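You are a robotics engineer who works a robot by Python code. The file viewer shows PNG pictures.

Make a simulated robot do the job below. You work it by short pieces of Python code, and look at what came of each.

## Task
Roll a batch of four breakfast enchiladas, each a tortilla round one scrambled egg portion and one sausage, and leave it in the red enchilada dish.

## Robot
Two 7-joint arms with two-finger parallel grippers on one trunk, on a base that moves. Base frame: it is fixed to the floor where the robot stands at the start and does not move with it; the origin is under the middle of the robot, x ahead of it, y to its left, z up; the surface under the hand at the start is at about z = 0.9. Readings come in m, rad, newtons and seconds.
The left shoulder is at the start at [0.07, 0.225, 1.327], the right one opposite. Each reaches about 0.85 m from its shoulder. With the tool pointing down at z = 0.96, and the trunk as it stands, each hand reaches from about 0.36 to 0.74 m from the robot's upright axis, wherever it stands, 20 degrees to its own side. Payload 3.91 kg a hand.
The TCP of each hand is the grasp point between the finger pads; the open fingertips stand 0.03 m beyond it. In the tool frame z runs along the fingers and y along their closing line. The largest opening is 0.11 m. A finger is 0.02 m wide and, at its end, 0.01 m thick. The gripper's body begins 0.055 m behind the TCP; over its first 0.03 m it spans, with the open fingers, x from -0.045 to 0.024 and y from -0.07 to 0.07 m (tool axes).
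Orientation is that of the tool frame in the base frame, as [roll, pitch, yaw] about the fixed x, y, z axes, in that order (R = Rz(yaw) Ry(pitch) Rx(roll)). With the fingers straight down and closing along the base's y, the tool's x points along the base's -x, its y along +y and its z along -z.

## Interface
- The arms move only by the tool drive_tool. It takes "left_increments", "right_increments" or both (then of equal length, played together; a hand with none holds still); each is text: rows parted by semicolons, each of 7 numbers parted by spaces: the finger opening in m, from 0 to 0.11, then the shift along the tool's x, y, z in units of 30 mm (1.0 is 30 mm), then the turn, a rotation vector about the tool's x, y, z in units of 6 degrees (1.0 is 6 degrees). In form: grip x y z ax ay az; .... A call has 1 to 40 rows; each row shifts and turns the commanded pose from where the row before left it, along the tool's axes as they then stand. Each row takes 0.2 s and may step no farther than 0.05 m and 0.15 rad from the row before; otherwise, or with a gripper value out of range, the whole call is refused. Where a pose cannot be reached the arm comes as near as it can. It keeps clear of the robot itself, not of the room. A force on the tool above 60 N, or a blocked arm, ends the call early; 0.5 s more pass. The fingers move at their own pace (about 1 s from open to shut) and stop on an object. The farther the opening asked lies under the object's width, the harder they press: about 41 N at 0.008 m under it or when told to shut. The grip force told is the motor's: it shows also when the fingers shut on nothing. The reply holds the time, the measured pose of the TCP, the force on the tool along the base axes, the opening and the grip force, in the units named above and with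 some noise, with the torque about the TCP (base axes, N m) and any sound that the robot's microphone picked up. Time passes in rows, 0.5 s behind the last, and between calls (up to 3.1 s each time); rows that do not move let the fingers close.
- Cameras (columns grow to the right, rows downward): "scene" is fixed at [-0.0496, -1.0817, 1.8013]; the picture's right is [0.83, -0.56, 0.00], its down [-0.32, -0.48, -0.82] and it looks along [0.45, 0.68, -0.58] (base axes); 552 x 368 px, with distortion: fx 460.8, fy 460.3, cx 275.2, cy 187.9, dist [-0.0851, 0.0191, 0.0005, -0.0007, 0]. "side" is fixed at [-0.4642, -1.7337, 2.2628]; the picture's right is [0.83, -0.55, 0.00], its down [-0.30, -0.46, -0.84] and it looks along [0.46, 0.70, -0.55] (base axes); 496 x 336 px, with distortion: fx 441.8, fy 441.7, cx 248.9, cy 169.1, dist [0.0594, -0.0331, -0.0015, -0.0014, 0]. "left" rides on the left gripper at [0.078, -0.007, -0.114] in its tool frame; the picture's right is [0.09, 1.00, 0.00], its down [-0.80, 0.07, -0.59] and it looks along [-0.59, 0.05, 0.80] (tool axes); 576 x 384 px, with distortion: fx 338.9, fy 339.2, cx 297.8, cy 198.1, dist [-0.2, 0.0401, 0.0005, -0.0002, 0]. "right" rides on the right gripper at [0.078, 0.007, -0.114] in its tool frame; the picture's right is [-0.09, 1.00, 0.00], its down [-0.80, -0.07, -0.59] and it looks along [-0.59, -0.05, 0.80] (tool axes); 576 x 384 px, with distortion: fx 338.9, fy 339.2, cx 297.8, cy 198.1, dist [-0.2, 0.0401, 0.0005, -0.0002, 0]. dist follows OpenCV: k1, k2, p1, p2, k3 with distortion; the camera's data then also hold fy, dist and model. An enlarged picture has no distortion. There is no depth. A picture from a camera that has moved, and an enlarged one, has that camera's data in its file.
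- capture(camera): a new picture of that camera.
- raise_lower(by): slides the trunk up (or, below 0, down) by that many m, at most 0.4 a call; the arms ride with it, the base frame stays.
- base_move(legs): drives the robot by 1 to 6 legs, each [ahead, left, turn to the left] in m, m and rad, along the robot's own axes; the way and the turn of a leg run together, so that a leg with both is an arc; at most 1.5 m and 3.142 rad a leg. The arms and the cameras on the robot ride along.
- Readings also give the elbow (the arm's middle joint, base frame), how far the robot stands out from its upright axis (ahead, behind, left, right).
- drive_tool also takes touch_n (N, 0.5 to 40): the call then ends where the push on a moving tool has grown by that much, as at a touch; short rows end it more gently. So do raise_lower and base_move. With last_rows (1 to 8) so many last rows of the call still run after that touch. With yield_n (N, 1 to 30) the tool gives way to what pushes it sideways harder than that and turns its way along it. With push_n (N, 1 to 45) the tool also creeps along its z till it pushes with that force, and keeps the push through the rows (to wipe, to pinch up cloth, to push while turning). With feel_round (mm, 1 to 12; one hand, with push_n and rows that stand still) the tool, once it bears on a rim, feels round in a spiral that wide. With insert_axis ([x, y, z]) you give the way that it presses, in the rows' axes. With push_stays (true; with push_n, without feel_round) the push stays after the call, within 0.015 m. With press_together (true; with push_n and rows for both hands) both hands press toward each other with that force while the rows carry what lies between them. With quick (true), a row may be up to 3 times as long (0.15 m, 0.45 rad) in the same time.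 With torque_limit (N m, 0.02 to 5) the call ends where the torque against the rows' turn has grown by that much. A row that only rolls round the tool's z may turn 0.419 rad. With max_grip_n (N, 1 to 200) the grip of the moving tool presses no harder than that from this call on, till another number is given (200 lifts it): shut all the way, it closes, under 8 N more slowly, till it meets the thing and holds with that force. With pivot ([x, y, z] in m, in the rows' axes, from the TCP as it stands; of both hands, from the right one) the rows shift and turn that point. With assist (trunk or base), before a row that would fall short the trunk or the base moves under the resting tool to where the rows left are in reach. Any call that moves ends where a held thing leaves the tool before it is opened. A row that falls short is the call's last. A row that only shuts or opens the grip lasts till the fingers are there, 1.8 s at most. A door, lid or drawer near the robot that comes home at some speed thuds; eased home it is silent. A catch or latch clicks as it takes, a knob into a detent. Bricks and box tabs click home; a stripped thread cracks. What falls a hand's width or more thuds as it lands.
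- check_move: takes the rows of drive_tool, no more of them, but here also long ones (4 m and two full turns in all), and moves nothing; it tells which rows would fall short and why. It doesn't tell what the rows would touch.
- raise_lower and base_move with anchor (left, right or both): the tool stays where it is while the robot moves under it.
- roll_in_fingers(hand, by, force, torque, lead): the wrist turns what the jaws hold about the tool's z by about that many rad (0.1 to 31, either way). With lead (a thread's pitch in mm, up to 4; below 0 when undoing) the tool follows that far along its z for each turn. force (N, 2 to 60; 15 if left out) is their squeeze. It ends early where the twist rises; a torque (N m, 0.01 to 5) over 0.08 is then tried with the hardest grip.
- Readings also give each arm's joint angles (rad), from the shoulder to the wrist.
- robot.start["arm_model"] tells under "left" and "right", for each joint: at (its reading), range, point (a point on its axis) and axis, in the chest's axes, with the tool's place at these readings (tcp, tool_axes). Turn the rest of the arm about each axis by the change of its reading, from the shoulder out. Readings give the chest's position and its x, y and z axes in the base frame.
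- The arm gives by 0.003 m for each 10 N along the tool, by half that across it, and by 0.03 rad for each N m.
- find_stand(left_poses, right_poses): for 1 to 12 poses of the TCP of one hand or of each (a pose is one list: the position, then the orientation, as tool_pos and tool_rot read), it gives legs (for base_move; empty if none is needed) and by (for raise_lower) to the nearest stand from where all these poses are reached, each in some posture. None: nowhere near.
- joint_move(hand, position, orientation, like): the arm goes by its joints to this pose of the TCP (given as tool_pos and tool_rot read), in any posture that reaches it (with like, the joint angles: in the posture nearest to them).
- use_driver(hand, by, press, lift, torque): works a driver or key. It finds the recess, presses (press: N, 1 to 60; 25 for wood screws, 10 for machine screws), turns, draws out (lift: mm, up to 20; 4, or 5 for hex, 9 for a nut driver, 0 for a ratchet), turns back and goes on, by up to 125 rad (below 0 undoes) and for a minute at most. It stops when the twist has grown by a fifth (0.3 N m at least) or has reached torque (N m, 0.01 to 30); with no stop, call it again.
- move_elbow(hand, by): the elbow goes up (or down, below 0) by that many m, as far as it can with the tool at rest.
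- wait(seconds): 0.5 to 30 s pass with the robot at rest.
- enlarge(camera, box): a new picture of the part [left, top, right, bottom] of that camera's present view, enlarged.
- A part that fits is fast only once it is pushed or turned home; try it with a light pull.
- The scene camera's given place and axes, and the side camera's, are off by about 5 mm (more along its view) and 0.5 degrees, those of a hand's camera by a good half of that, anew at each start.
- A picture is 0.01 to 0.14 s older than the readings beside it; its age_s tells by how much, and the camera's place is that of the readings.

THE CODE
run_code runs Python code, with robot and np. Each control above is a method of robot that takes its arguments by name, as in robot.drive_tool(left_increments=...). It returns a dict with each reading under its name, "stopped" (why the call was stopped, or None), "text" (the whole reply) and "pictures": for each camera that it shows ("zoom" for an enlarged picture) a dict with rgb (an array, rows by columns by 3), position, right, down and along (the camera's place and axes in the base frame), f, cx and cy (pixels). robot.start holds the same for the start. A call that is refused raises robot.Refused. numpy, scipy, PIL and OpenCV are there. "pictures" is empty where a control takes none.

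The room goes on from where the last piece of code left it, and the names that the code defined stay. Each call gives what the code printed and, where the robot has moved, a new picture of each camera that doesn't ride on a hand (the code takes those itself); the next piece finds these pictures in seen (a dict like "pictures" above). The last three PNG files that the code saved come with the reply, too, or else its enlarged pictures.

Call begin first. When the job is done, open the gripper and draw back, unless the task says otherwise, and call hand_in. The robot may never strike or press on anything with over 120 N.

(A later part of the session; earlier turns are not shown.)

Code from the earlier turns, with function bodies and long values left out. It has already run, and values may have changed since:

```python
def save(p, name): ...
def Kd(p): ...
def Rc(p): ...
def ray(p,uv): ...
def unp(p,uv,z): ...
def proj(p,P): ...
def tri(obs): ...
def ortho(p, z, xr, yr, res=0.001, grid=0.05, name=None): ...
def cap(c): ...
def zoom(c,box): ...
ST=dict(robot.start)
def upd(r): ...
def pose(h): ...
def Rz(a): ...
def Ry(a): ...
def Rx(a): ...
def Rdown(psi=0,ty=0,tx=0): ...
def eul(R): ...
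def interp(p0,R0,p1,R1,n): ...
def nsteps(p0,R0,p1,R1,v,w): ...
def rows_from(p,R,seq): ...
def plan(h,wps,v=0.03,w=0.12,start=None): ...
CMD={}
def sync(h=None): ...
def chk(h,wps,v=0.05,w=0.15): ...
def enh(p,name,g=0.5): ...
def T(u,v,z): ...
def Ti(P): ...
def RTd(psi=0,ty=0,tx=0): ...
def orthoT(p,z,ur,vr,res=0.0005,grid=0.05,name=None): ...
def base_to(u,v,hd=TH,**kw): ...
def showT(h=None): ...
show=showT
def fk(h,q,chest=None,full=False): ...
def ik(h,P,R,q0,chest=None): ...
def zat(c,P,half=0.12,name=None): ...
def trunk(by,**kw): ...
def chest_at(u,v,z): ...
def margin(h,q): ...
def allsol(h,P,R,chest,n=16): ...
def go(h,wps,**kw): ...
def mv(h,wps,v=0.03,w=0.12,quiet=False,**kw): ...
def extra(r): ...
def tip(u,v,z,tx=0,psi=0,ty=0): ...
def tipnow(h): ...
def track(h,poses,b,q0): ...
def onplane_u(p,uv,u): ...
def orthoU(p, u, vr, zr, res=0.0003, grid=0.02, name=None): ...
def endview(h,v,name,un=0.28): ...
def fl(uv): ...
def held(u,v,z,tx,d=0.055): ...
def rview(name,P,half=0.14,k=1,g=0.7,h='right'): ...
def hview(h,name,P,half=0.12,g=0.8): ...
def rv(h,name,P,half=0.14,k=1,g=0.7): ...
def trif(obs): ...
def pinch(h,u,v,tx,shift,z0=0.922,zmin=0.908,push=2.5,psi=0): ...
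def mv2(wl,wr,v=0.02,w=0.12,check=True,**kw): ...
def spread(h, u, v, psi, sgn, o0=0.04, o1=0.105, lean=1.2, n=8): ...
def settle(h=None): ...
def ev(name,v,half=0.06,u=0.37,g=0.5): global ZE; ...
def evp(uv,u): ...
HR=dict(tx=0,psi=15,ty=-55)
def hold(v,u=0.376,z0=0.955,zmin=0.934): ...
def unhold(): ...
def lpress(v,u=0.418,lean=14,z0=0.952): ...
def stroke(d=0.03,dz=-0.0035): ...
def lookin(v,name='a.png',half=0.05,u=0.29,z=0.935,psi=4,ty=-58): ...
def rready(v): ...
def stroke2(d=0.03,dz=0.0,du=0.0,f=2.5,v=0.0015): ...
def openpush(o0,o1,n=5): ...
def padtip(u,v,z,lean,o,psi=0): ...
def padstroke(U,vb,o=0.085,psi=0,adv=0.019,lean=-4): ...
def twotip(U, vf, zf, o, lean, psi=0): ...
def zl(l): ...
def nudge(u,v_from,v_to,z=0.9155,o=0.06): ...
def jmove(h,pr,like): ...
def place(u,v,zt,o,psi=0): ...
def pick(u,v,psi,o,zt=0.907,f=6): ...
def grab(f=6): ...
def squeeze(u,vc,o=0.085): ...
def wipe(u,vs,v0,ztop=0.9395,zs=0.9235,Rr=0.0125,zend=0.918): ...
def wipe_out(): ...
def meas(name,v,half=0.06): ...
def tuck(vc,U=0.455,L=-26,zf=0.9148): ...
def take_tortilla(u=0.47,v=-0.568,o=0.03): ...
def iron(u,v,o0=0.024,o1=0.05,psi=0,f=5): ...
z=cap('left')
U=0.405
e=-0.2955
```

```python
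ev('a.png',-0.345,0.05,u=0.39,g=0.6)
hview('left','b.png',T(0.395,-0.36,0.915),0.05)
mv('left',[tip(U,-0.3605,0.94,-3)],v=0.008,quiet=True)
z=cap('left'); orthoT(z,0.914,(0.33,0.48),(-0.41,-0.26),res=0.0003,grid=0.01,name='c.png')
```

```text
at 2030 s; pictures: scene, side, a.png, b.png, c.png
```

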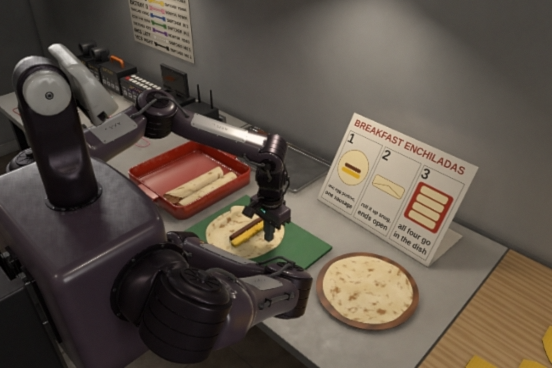

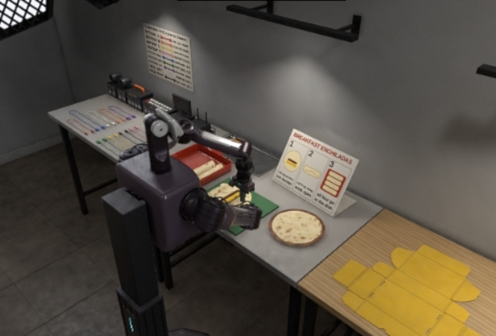

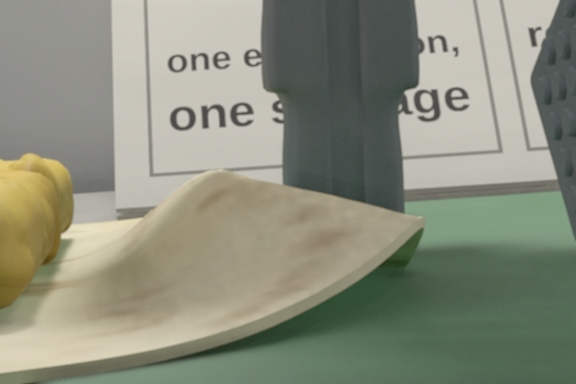

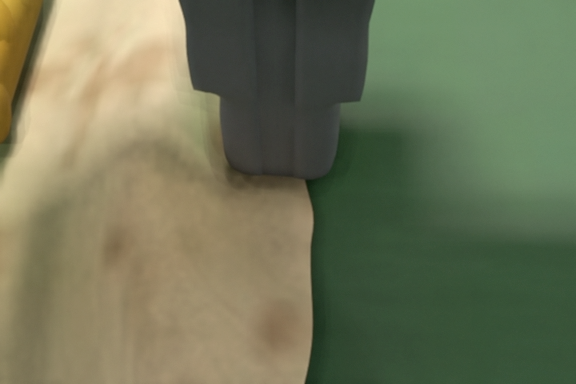

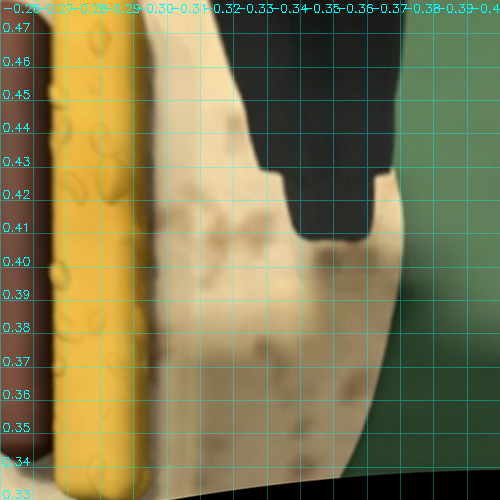

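```python
go('left',[tip(U,-0.3605,0.94,-0.5)+(0.027,),(None,None,0.027,2),tip(U,-0.3605,0.93,-0.5)],v=0.01,quiet=True,max_grip_n=200)
settle('left')
pinch('left',U,-0.3605,-0.5,0.008,z0=0.922,push=3)
ev('a.png',-0.345,0.05,u=0.39,g=0.6)
hview('left','b.png',T(0.395,-0.355,0.915),0.05)
```

```text
offset left [-0.0018 -0.002  -0.0005]
  >> stopped in row 5 (left hand): the force on the tool changed by as much as was asked; the commanded pose now lies on the row's line, as far along as the tool got
left uvz [ 0.4056 -0.3604  0.9444] rv [-0.5 -0.   0.2] F [ 0.1 -0.   4.2] w 0.027 gf 0.3 t 2034.2
left uvz [ 0.4053 -0.3539  0.9434] rv [-0.4 -0.1 -0. ] F [-0.6 -2.2  4.1] w 0.0 gf 10.8 t 2037.0
tip [ 0.4053 -0.3537  0.9134]
at 2038 s; pictures: scene, side, a.png, b.png
```

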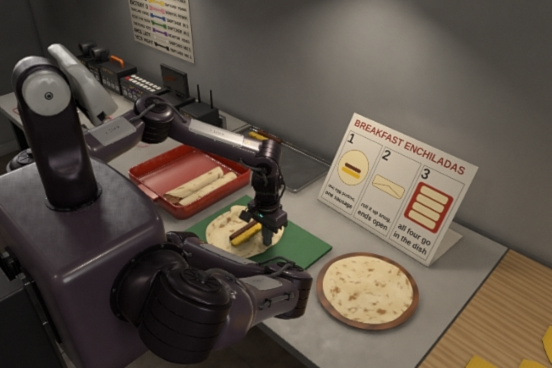

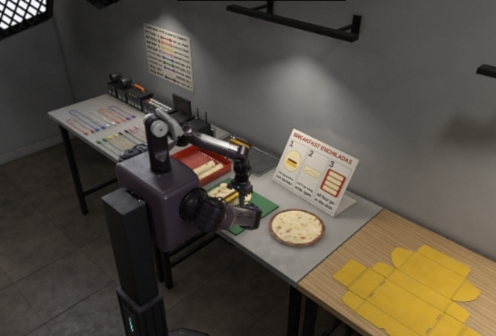

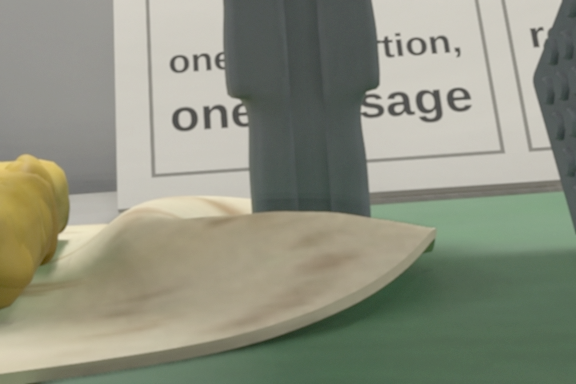

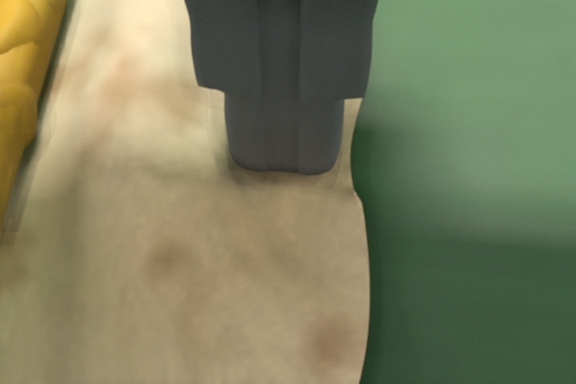

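```python
mv('left',[tip(U,-0.354,0.925,-3),tip(U,-0.368,0.945,-3)+(0.027,),(None,None,0.027,2)],v=0.008,quiet=True,max_grip_n=200)
z=cap('left'); orthoT(z,0.9137,(0.33,0.48),(-0.41,-0.26),res=0.0003,grid=0.01,name='c.png')
ev('a.png',-0.345,0.06,u=0.39,g=0.6)
```

```text
at 2039 s; pictures: scene, side, c.png, a.png
```

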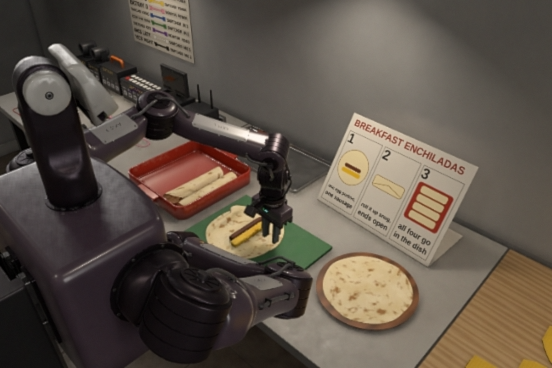

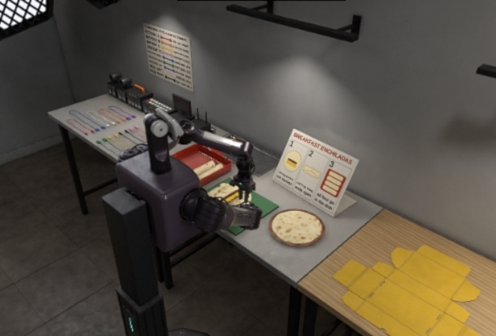

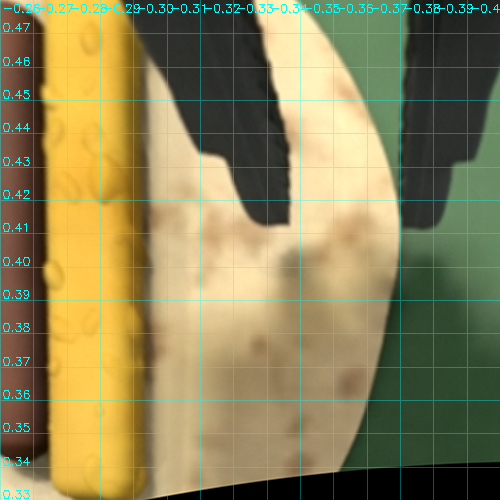

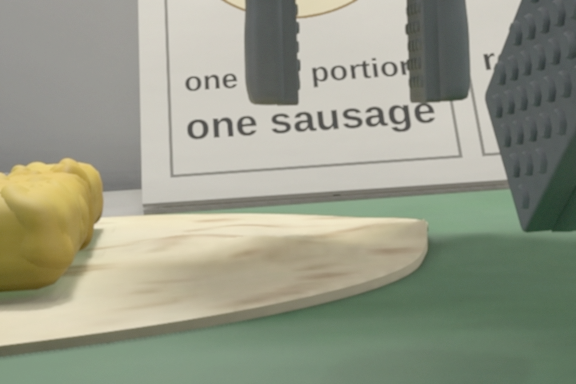

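```python
settle('left')
mv('left',[tip(U,-0.369,0.922,-3)],v=0.008,quiet=True)
hview('left','c.png',T(0.395,-0.365,0.915),0.05)
pinch('left',U,-0.369,-3,0.007,z0=0.921,push=3)
ev('a.png',-0.35,0.05,u=0.39,g=0.6)
hview('left','b.png',T(0.395,-0.36,0.915),0.05)
```

```text
offset left [ 0.0009  0.0002 -0.0019]
  >> stopped in row 6 (left hand): the force on the tool changed by as much as was asked; the commanded pose now lies on the row's line, as far along as the tool got
left uvz [ 0.4056 -0.3717  0.9442] rv [-3.  -0.3 -0.1] F [0.1 1.1 3.6] w 0.0264 gf 0.1 t 2043.5
left uvz [ 0.4048 -0.3654  0.9434] rv [-2.9  0.2 -0. ] F [ 0.2 -1.5  4.3] w 0.0029 gf 18.1 t 2046.3
tip [ 0.4046 -0.3639  0.9134]
at 2046 s; pictures: scene, side, c.png, a.png, b.png
```

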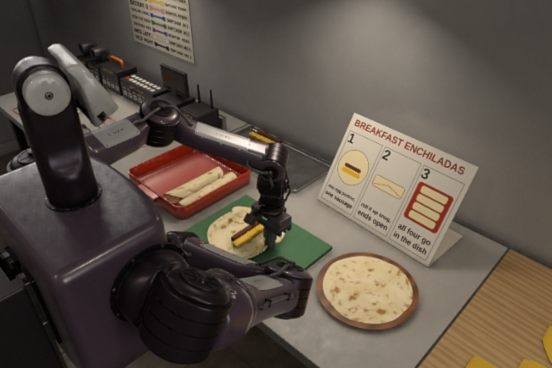

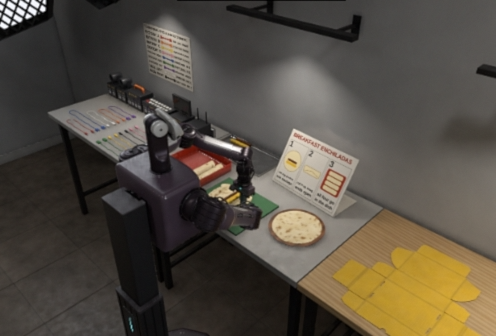

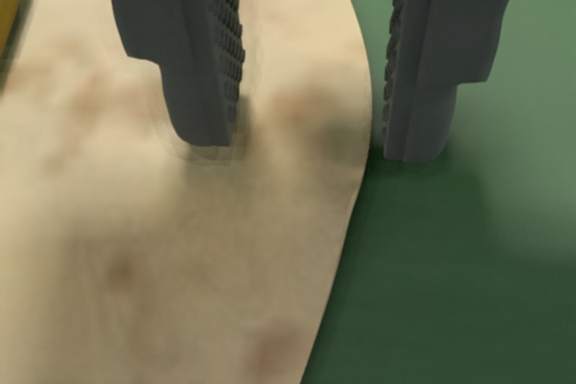

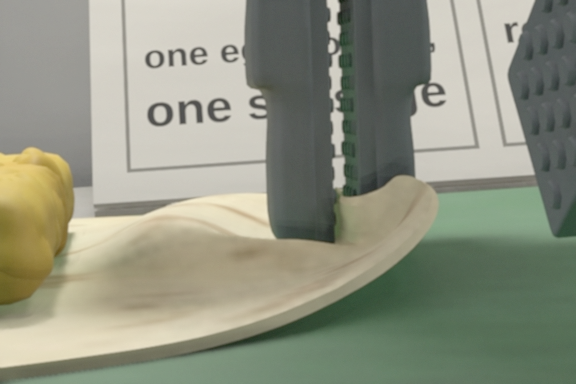

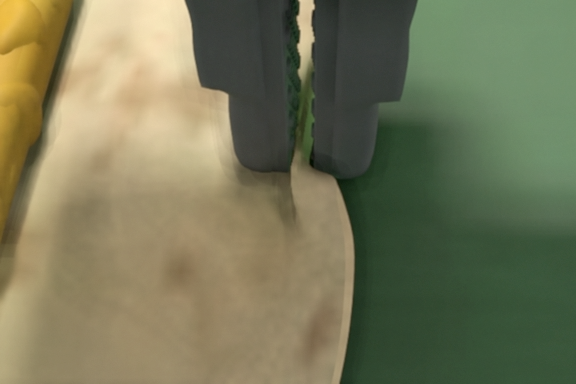

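```python
go('left',[tip(U,e-0.059,0.93,0),tip(U,e-0.043,0.952,10),tip(U,e-0.02,0.963,22)],v=0.006)
ev('a.png',-0.31,0.07,g=0.45)
go('left',[tip(U,e+0.002,0.958,35),tip(U,e+0.016,0.949,42)],v=0.005)
lookin(-0.295,'b.png',0.06,u=0.262,psi=4)
zat('scene',T(0.40,-0.29,0.93),0.14,'c.png')
```

```text
left uvz [ 0.4066 -0.3049  0.9906] rv [22.1  0.3  0.1] F [ 0.1 -0.4  1.5] w 0.0029 gf 17.5 t 2052.2
left uvz [ 0.4051 -0.2587  0.9684] rv [41.9 -0.   0.1] F [ 0.2 -0.2 -0.5] w 0.0029 gf 17.8 t 2055.2
cam [ 0.102 -0.304  0.944]
at 2057 s; pictures: scene, side, a.png, b.png, c.png
```

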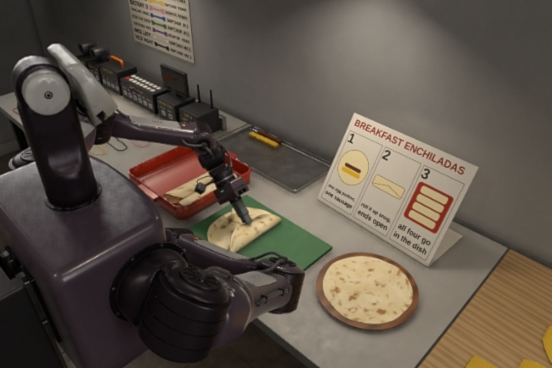

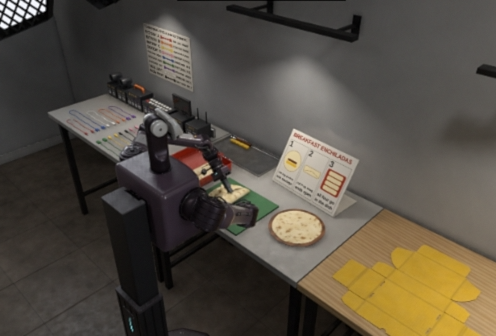

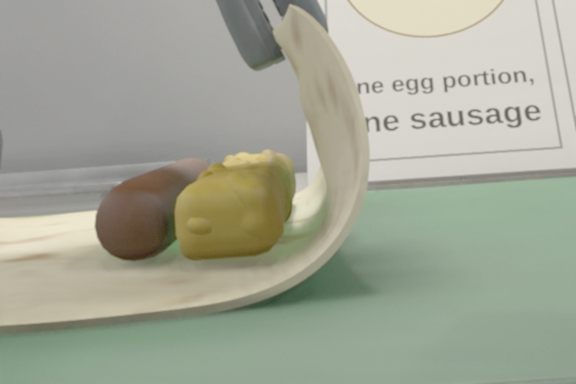

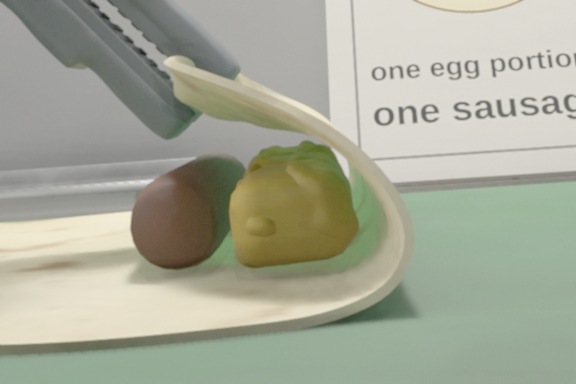

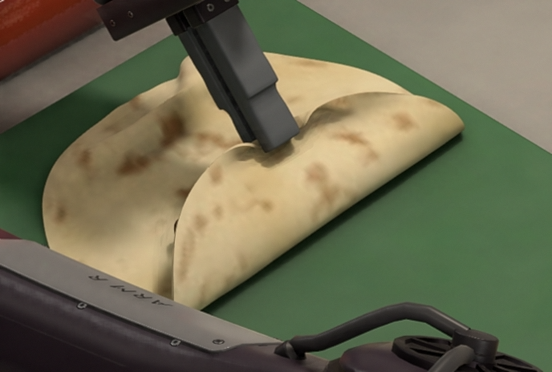

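```python
mv('left',[tip(U,e+0.021,0.943,42)],v=0.003,touch_n=3)
ev('a.png',-0.295,0.06,g=0.45)
s_=evp((180,215),0.35); e_=evp((295,210),0.335); print(s_,e_)
rready(-0.297)
hold(-0.297,u=0.366,z0=0.959)
show('right')
ev('b.png',-0.29,0.07,u=0.38)
```

```text
left uvz [ 0.4048 -0.2542  0.9621] rv [41.8 -0.   0.1] F [ 0.2 -0.5  0.5] w 0.0029 gf 17.4 t 2057.5
[ 0.35   -0.2744  0.924 ] [ 0.335  -0.2977  0.9247]
offset right [ 0.0025 -0.0012  0.0018]
  >> stopped in row 8 (right hand): the force on the tool changed by as much as was asked; the commanded pose now lies on the row's line, as far along as the tool got
right uvz [ 0.3408 -0.3029  0.9618] rv [ -7.1 -54.9 -14.1] F [ 1.  -0.4  2.8] w 0.0003 gf 31.8 t 2064.4
hold tip [ 0.3646 -0.2965  0.9447]
right uvz [ 0.3408 -0.3029  0.9618] rv [ -7.1 -54.9 -14.1] F [ 1.  -0.4  2.8] w 0.0003 gf 31.8 t 2064.4
at 2064 s; pictures: scene, side, a.png, b.png
```

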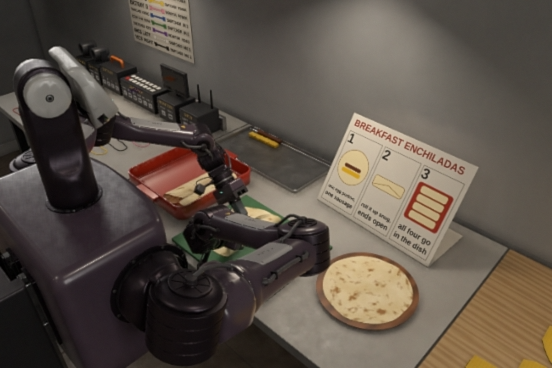

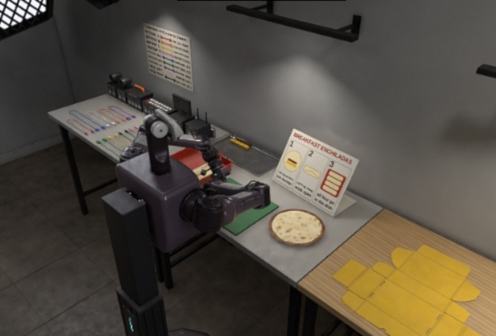

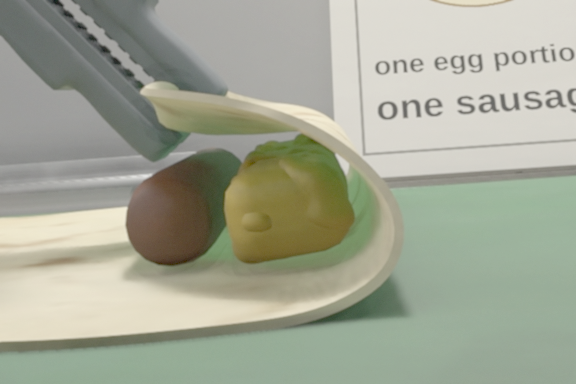

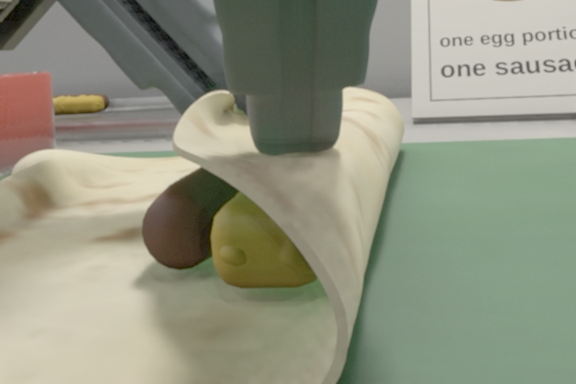

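```python
mv('left',[(None,None,0.01,1),(None,None,0.01,1),tip(U,e+0.036,0.957,42),tip(U,e+0.055,0.982,30)],v=0.012,max_grip_n=200,quiet=True)
go('left',[tip(0.42,-0.262,1.03,0)+(0.11,)],v=0.03,quiet=True)
ev('a.png',-0.28,0.07,u=0.38)
p=cap('left')
orthoT(p,0.936,(0.33,0.54),(-0.34,-0.14),0.0003,0.01,'b.png')
zat('scene',T(0.45,-0.29,0.93),0.09,'c.png'); show('right')
```

```text
right uvz [ 0.3404 -0.3031  0.9617] rv [ -7.1 -54.8 -14.2] F [0.8 0.4 3.1] w 0.0003 gf 32.2 t 2068.2
at 2068 s; pictures: scene, side, a.png, b.png, c.png
```

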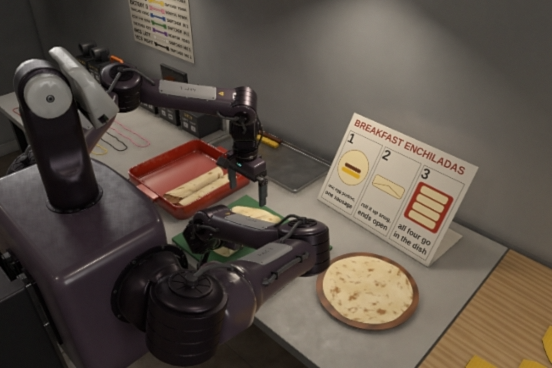

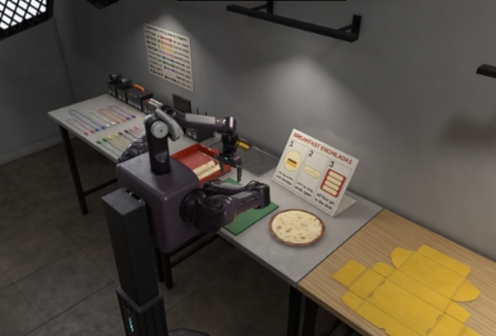

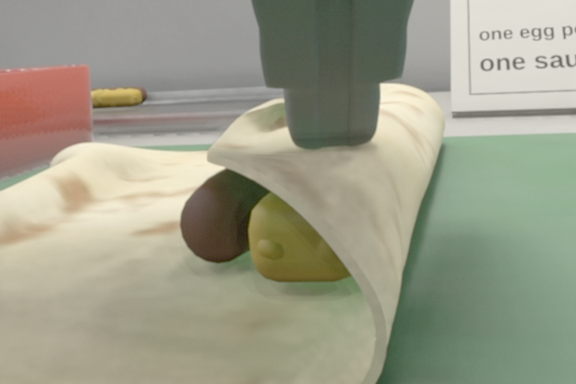

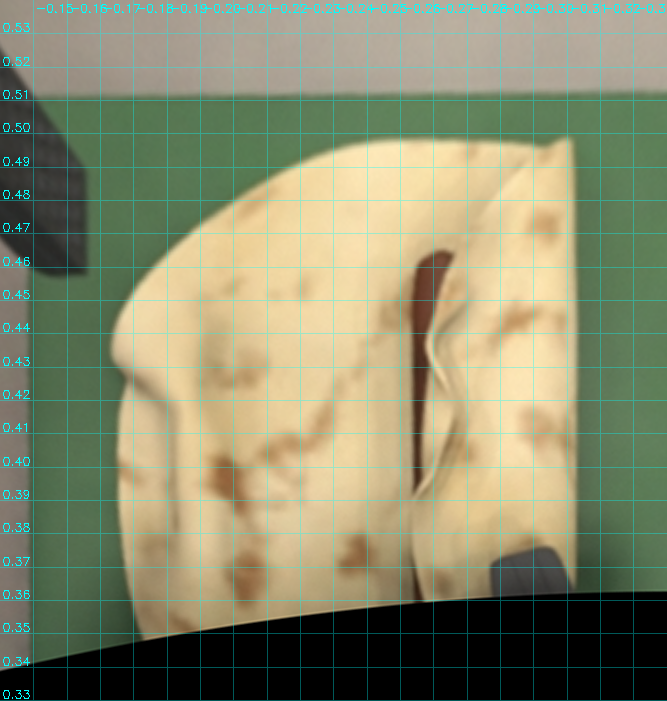

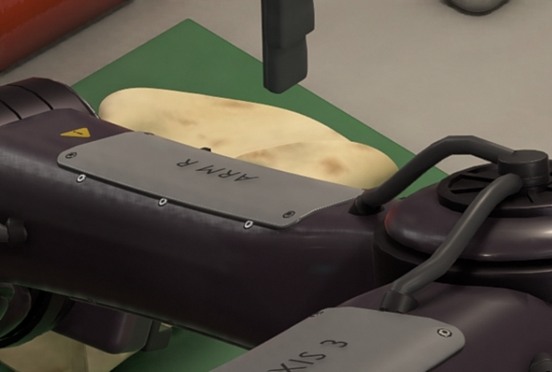

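```python
for uu in (0.412,0.436,0.396):
    wipe(uu,-0.2735,-0.292,ztop=0.9385,zend=0.9215)
    if uu==0.412: ev('a.png',-0.275,0.06,u=0.39)
    wipe_out()
go('left',[tip(0.42,-0.25,1.02,0)+(0.09,)],v=0.03,quiet=True)
ev('b.png',-0.275,0.06,u=0.39)
p=cap('left')
orthoT(p,0.925,(0.33,0.54),(-0.34,-0.14),0.0003,0.01,'c.png'); show('right')
```

```text
offset left [ 0.0005  0.0008 -0.0036]
  >> stopped in row 19 (left hand): the force on the tool changed by as much as was asked; the commanded pose now lies on the row's line, as far along as the tool got
left uvz [ 0.4127 -0.2531  0.9581] rv [-0.4 -0.1 -0.1] F [0.2 1.5 1.8] w 0.0001 gf 31.7 t 2075.5
[ 0.4127 -0.2529  0.9281]
offset left [ 0.0002 -0.0013 -0.001 ]
left uvz [ 0.4365 -0.2527  0.9533] rv [-0.4  0.1 -0.1] F [-0.6  2.1  1.9] w 0.0001 gf 31.3 t 2084.3
[ 0.4365 -0.2525  0.9233]
offset left [-0.0011 -0.0003  0.0013]
  >> stopped in row 16 (left hand): the force on the tool changed by as much as was asked; the commanded pose now lies on the row's line, as far along as the tool got
left uvz [ 0.3979 -0.2576  0.9632] rv [-0.4  0.1 -0.1] F [-0.2 -1.1 -0.6] w 0.0001 gf 31.9 t 2093.1
[ 0.3979 -0.2574  0.9332]
right uvz [ 0.3408 -0.3026  0.9619] rv [ -6.9 -54.8 -13.9] F [-0.2  0.5  1.2] w 0.0003 gf 32.2 t 2096.3
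at 2096 s; pictures: scene, side, a.png, b.png, c.png
```

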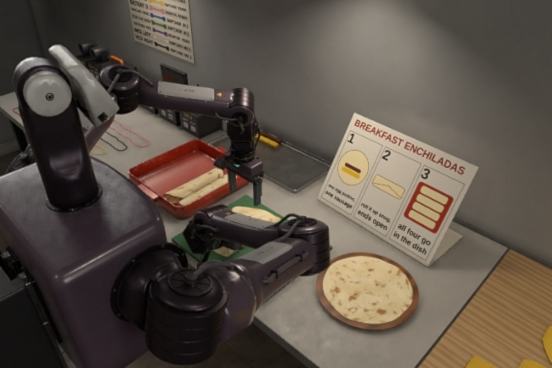

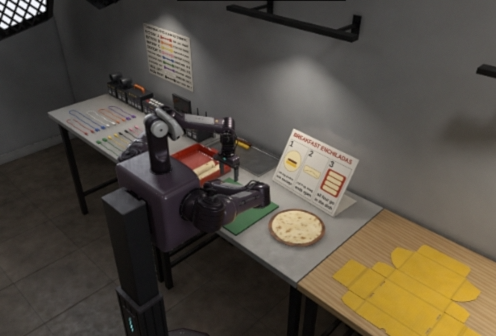

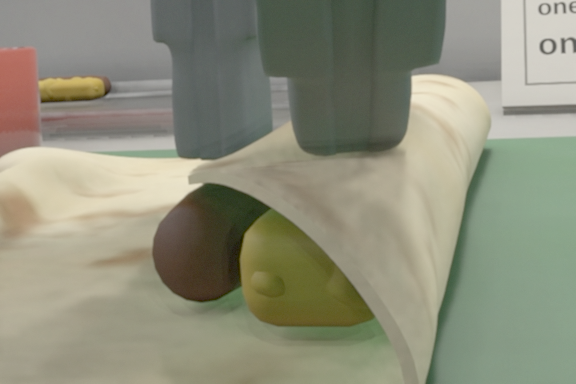

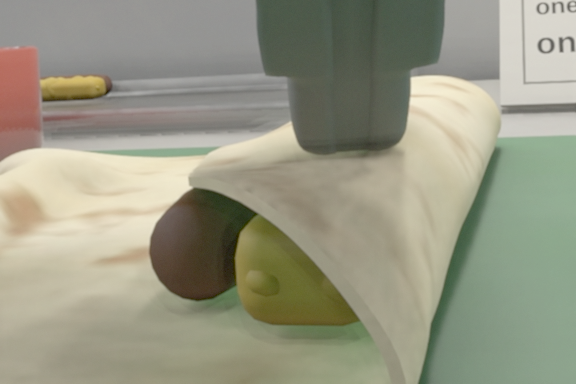

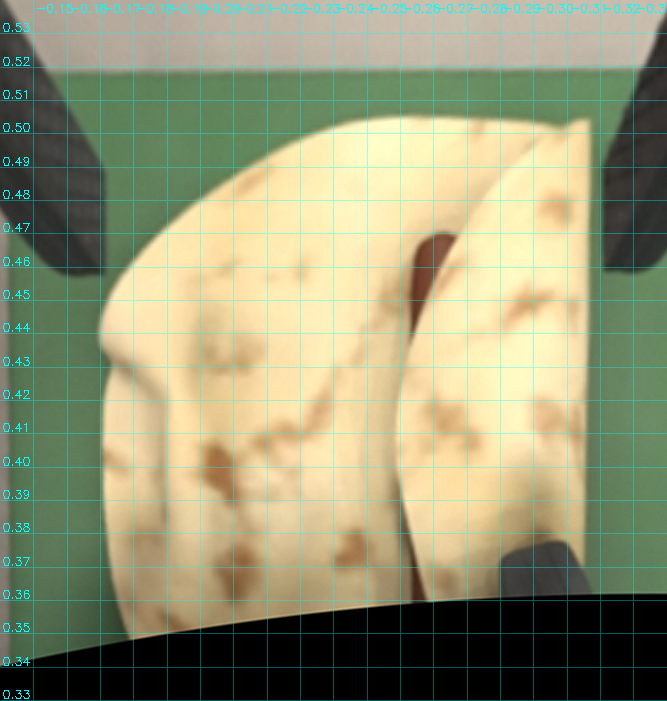

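```python
P,R=CMD['right']
mv('right',[(P+np.array([0,0,-0.0007]),R),(None,None,0.0,2)],v=0.002)
U=0.403
go('left',[tip(U,-0.177,0.97,3)+(0.027,),(None,None,0.027,2),tip(U,-0.177,0.94,3)],v=0.025,quiet=True,max_grip_n=200)
settle('left')
p=cap('left')
orthoT(p,0.9137,(0.35,0.47),(-0.24,-0.12),0.00025,0.01,'c.png')
```

```text
right uvz [ 0.3408 -0.3026  0.9619] rv [ -6.9 -54.8 -13.9] F [0.8 0.3 0.2] w 0.0003 gf 31.9 t 2097.0
offset left [ 0.0005 -0.     -0.0004]
at 2100 s; pictures: scene, side, c.png
```

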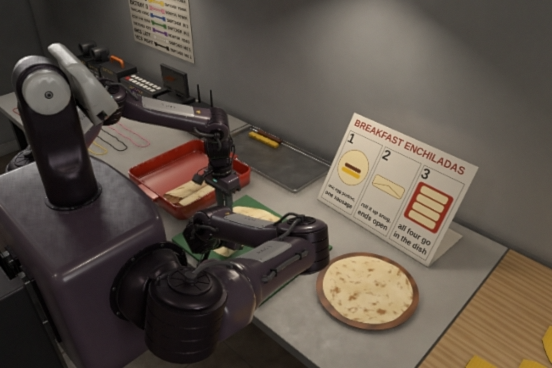

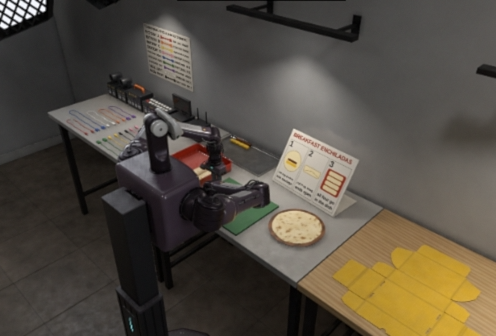

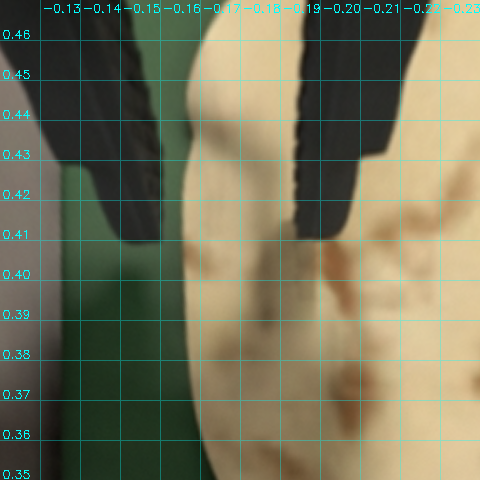

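```python
P,R=CMD['right']
mv('right',[(P+np.array([0,0,-0.0012]),R),(None,None,0.0,3)],v=0.002)
pinch('left',U,-0.1775,3,-0.007,z0=0.924,push=3)
upd(robot.wait(seconds=0.5)); show()
hview('left','a.png',T(0.40,-0.19,0.92),0.07)
ev('b.png',-0.26,0.09,u=0.39)
```

```text
right uvz [ 0.3417 -0.3029  0.9625] rv [ -7. -55. -14.] F [-1.5 -0.3  5.7] w 0.0003 gf 32.3 t 2101.0
  >> stopped in row 7 (left hand): the force on the tool changed by as much as was asked; the commanded pose now lies on the row's line, as far along as the tool got
left uvz [ 0.4044 -0.1767  0.9435] rv [ 2.6 -0.2  0.2] F [0.5 1.7 4.9] w 0.027 gf 0.5 t 2104.7
left uvz [ 0.4034 -0.1812  0.9427] rv [ 2.7 -0.2  0.2] F [0.3 2.1 3.3] w 0.0 gf 29.6 t 2107.7
tip [ 0.4036 -0.1827  0.9127]
left uvz [ 0.4033 -0.1812  0.9427] rv [ 2.7 -0.2  0.2] F [-0.1  2.   3.4] w 0.0 gf 29.3 t 2108.3
right uvz [ 0.3417 -0.3027  0.9629] rv [ -6.9 -54.8 -14.1] F [-0.6  0.4  0.3] w 0.0003 gf 31.9 t 2108.3
at 2108 s; pictures: scene, side, a.png, b.png
```

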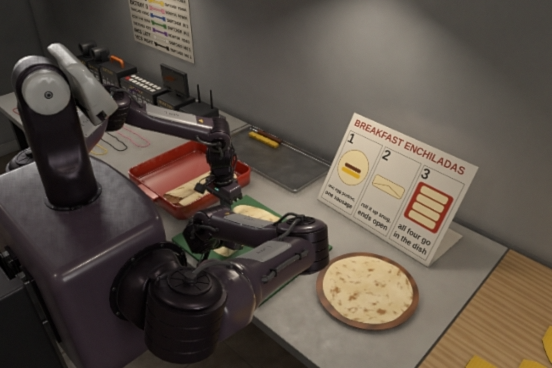

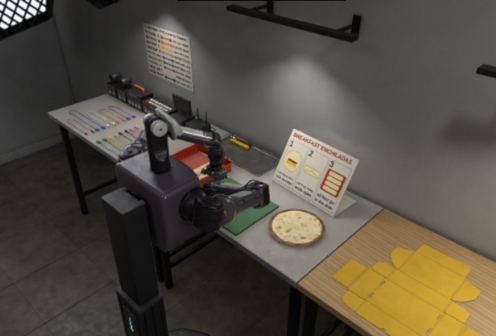

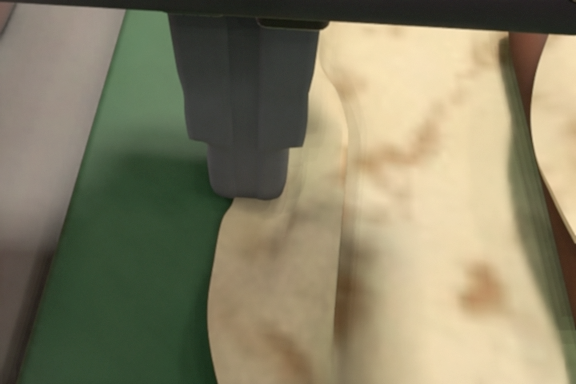

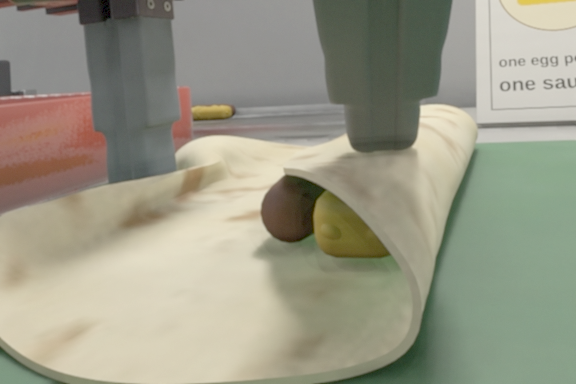

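```python
mv('left',[tip(U,-0.183,0.925,2),tip(U,-0.182,0.942,2)+(0.034,),(None,None,0.034,2)],v=0.008,quiet=True,max_grip_n=200)
settle('left')
p=cap('left')
orthoT(p,0.9137,(0.35,0.47),(-0.24,-0.12),0.00025,0.01,'c.png')
ev('b.png',-0.23,0.08,u=0.39)
```

```text
offset left [ 0.0004  0.0003 -0.0006]
at 2110 s; pictures: scene, side, c.png, b.png
```

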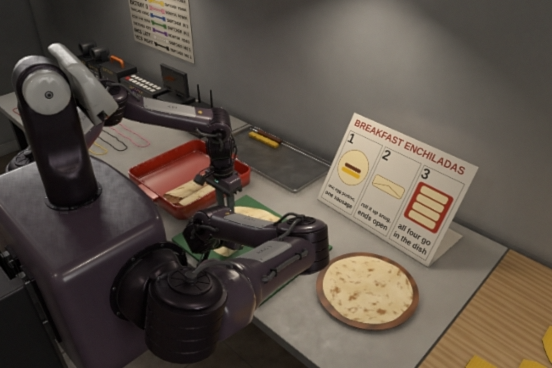

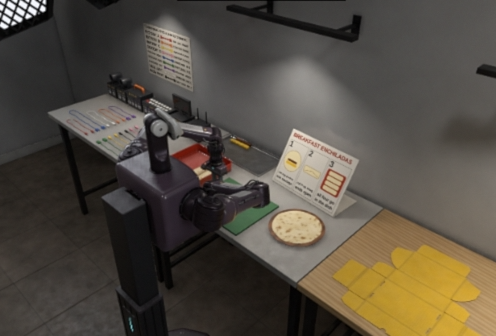

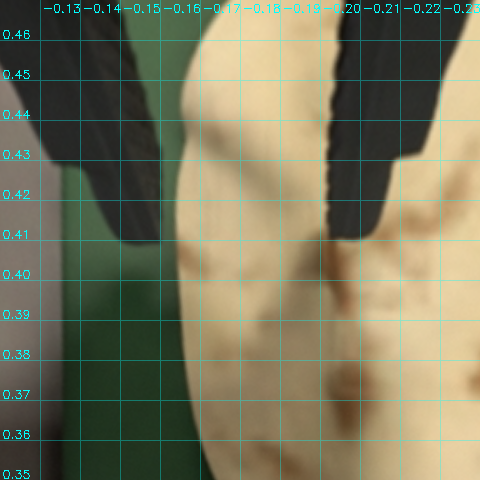

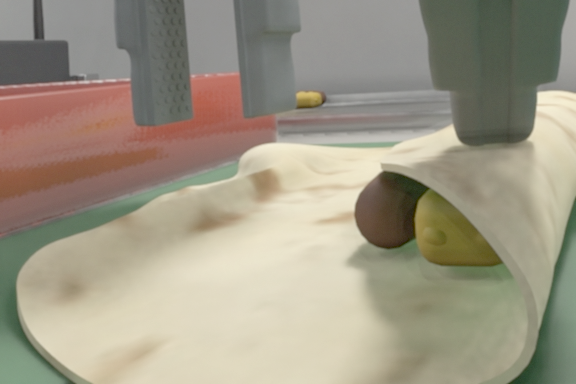

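```python
mv('left',[tip(U,-0.1775,0.935,1.8)+(0.03,),(None,None,0.03,3)],v=0.008,quiet=True,max_grip_n=200)
pinch('left',U,-0.1775,1.8,-0.009,z0=0.924,push=4)
upd(robot.wait(seconds=0.5)); show()
hview('left','a.png',T(0.40,-0.19,0.92),0.07)
ev('b.png',-0.24,0.09,u=0.39)
```

```text
>> stopped in row 7 (left hand): the force on the tool changed by as much as was asked; the commanded pose now lies on the row's line, as far along as the tool got
left uvz [ 0.4046 -0.1754  0.944 ] rv [ 1.8 -0.3  0.1] F [-1.7 -0.4  3.8] w 0.0298 gf 0.1 t 2114.9
left uvz [ 0.4041 -0.1842  0.944 ] rv [ 1.3 -0.1 -0.1] F [0.6 1.6 4.4] w 0.0037 gf 16.9 t 2117.9
tip [ 0.4042 -0.1849  0.914 ]
left uvz [ 0.4042 -0.1844  0.944 ] rv [ 1.3 -0.1 -0.1] F [-1.   1.6  5.1] w 0.0037 gf 17.5 t 2118.6
right uvz [ 0.3406 -0.3016  0.9623] rv [ -6.9 -54.8 -14.1] F [-0.1 -0.3  0.8] w 0.0003 gf 32.0 t 2118.6
at 2119 s; pictures: scene, side, a.png, b.png
```

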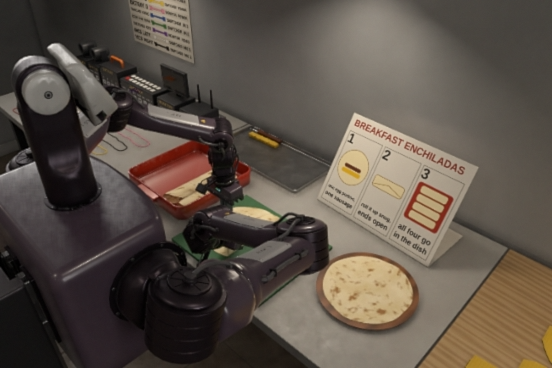

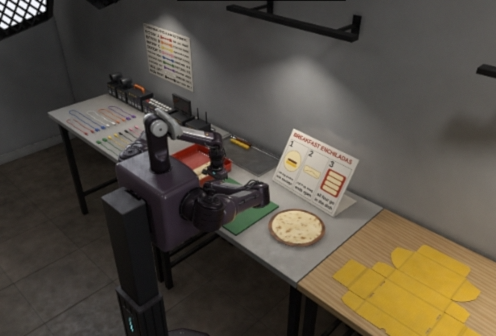

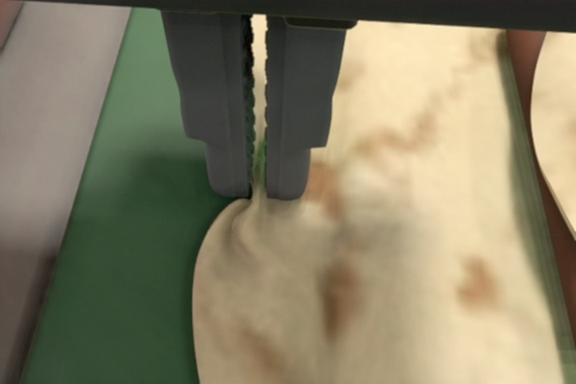

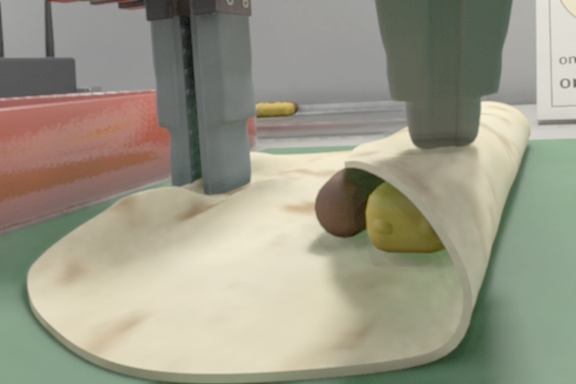

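```python
def arc(th,L,S=(-0.2725,0.9235),r=0.0105):
    a=np.radians(th); l=L-r*a
    return S[0]+r*np.sin(a)+l*np.cos(a), S[1]-r*np.cos(a)+l*np.sin(a)
mv('left',[tip(U,-0.188,0.922,1.5)],v=0.004,quiet=True)
P,R=CMD['right']
upd(robot.wait(seconds=0.5)); show('right')
if ST['right_force'][2]<1.5:
    mv('right',[(P+np.array([0,0,-0.0008]),R),(None,None,0.0,3)],v=0.002)
w=[tip(U,*arc(th,0.081),ln) for th,ln in((25,0),(50,-3),(75,-6),(95,-10))]
go('left',w,v=0.008)
show('right')
ev('a.png',-0.275,0.08,u=0.39,g=0.5)
hview('left','b.png',T(0.40,-0.27,0.94),0.09)
```

```text
right uvz [ 0.3407 -0.3016  0.9623] rv [ -6.9 -54.8 -14.1] F [-0.1 -0.1  1.1] w 0.0003 gf 32.3 t 2120.3
right uvz [ 0.3407 -0.3016  0.9623] rv [ -6.9 -54.8 -14.1] F [-0.9 -0.6  0.9] w 0.0003 gf 31.6 t 2121.2
left uvz [ 0.4036 -0.2722  1.0158] rv [-10.1  -0.4   0. ] F [0.2 0.8 0. ] w 0.0037 gf 17.1 t 2124.9
right uvz [ 0.3408 -0.3019  0.9622] rv [ -6.9 -54.8 -14.1] F [-0.9 -0.2  0.8] w 0.0003 gf 31.7 t 2124.9
at 2125 s; pictures: scene, side, a.png, b.png
```

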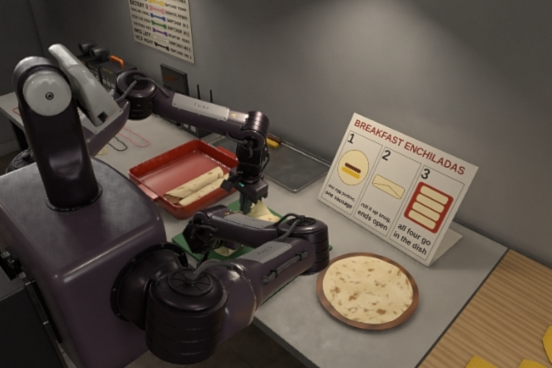

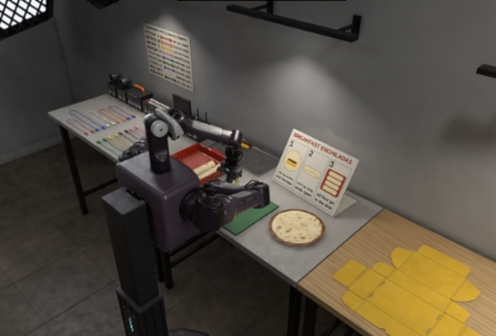

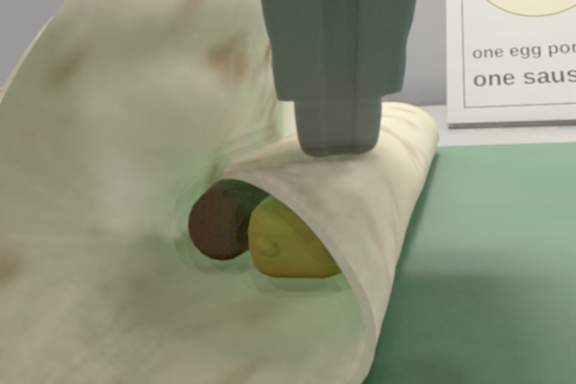

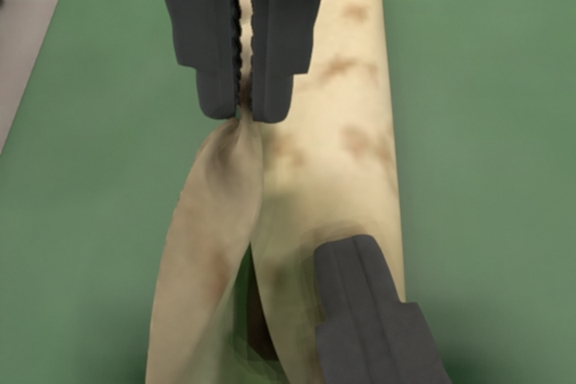

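```python
w=[tip(U,*arc(th,L),ln) for th,ln,L in((112,-15,0.082),(128,-20,0.083))]
go('left',w,v=0.004)
upd(robot.wait(seconds=0.5)); show()
ev('a.png',-0.285,0.07,u=0.39,g=0.5)
hview('left','b.png',T(0.40,-0.29,0.94),0.09)
```

```text
left uvz [ 0.4045 -0.3102  1.0031] rv [-20.2  -0.    0.1] F [0.8 0.8 0. ] w 0.0037 gf 17.3 t 2128.0
left uvz [ 0.4046 -0.3103  1.0031] rv [-20.2  -0.    0.1] F [0.7 0.3 0.9] w 0.0037 gf 17.4 t 2128.5
right uvz [ 0.3408 -0.3019  0.9623] rv [ -6.9 -54.8 -14.1] F [ 0.3 -0.3  0.6] w 0.0003 gf 31.5 t 2128.5
at 2129 s; pictures: scene, side, a.png, b.png
```

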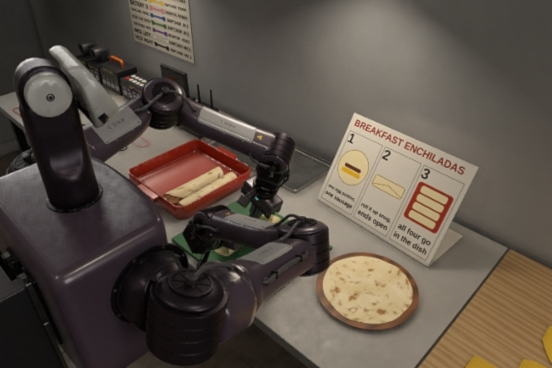

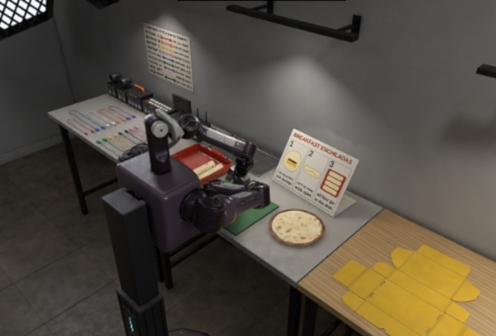

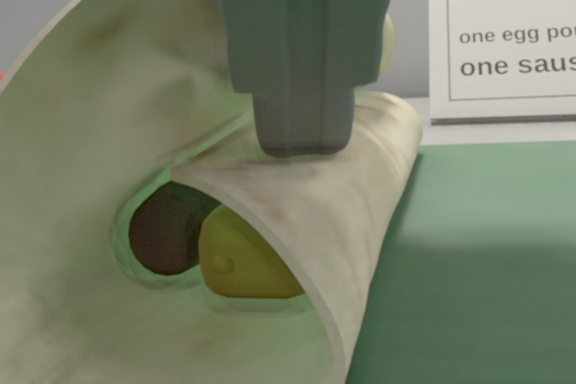

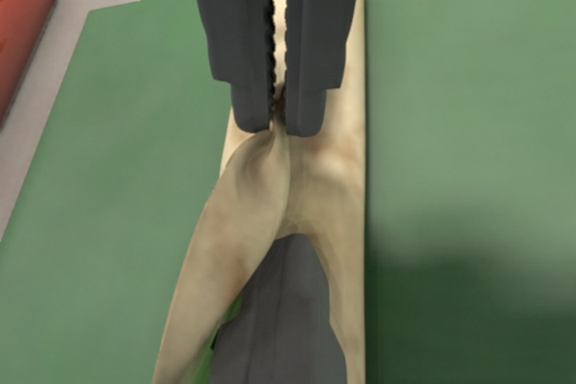

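```python
mv('left',[tip(U,*arc(140,0.0845),-22)],v=0.003)
ev('a.png',-0.285,0.07,u=0.39,g=0.5)
t=tipnow('right')
mv('right',[tip(t[0]-0.004,t[1]-0.003,t[2]+0.004,**HR),tip(0.33,t[1]-0.02,0.96,**HR)],v=0.008,quiet=True)
mv('left',[tip(U,*arc(155,0.0845),-23),tip(U,*arc(168,0.0845),-23)],v=0.004)
go('right',[tip(0.27,-0.31,0.975,0,6,-58)],v=0.02,quiet=True)
lookin(-0.29,'b.png',0.06,u=0.262,psi=2)
orthoT(cap('left'),0.926,(0.32,0.50),(-0.37,-0.23),0.0003,0.01,'c.png')
```

```text
left uvz [ 0.4031 -0.3216  0.994 ] rv [-22.3  -0.    0.1] F [-0.  -0.5  0.2] w 0.0037 gf 17.3 t 2129.8
left uvz [ 0.403  -0.334   0.9707] rv [-23.1  -0.1   0.1] F [0.7 0.8 0.4] w 0.0038 gf 17.3 t 2134.5
cam [ 0.099 -0.291  0.946]
at 2137 s; pictures: scene, side, a.png, b.png, c.png
```

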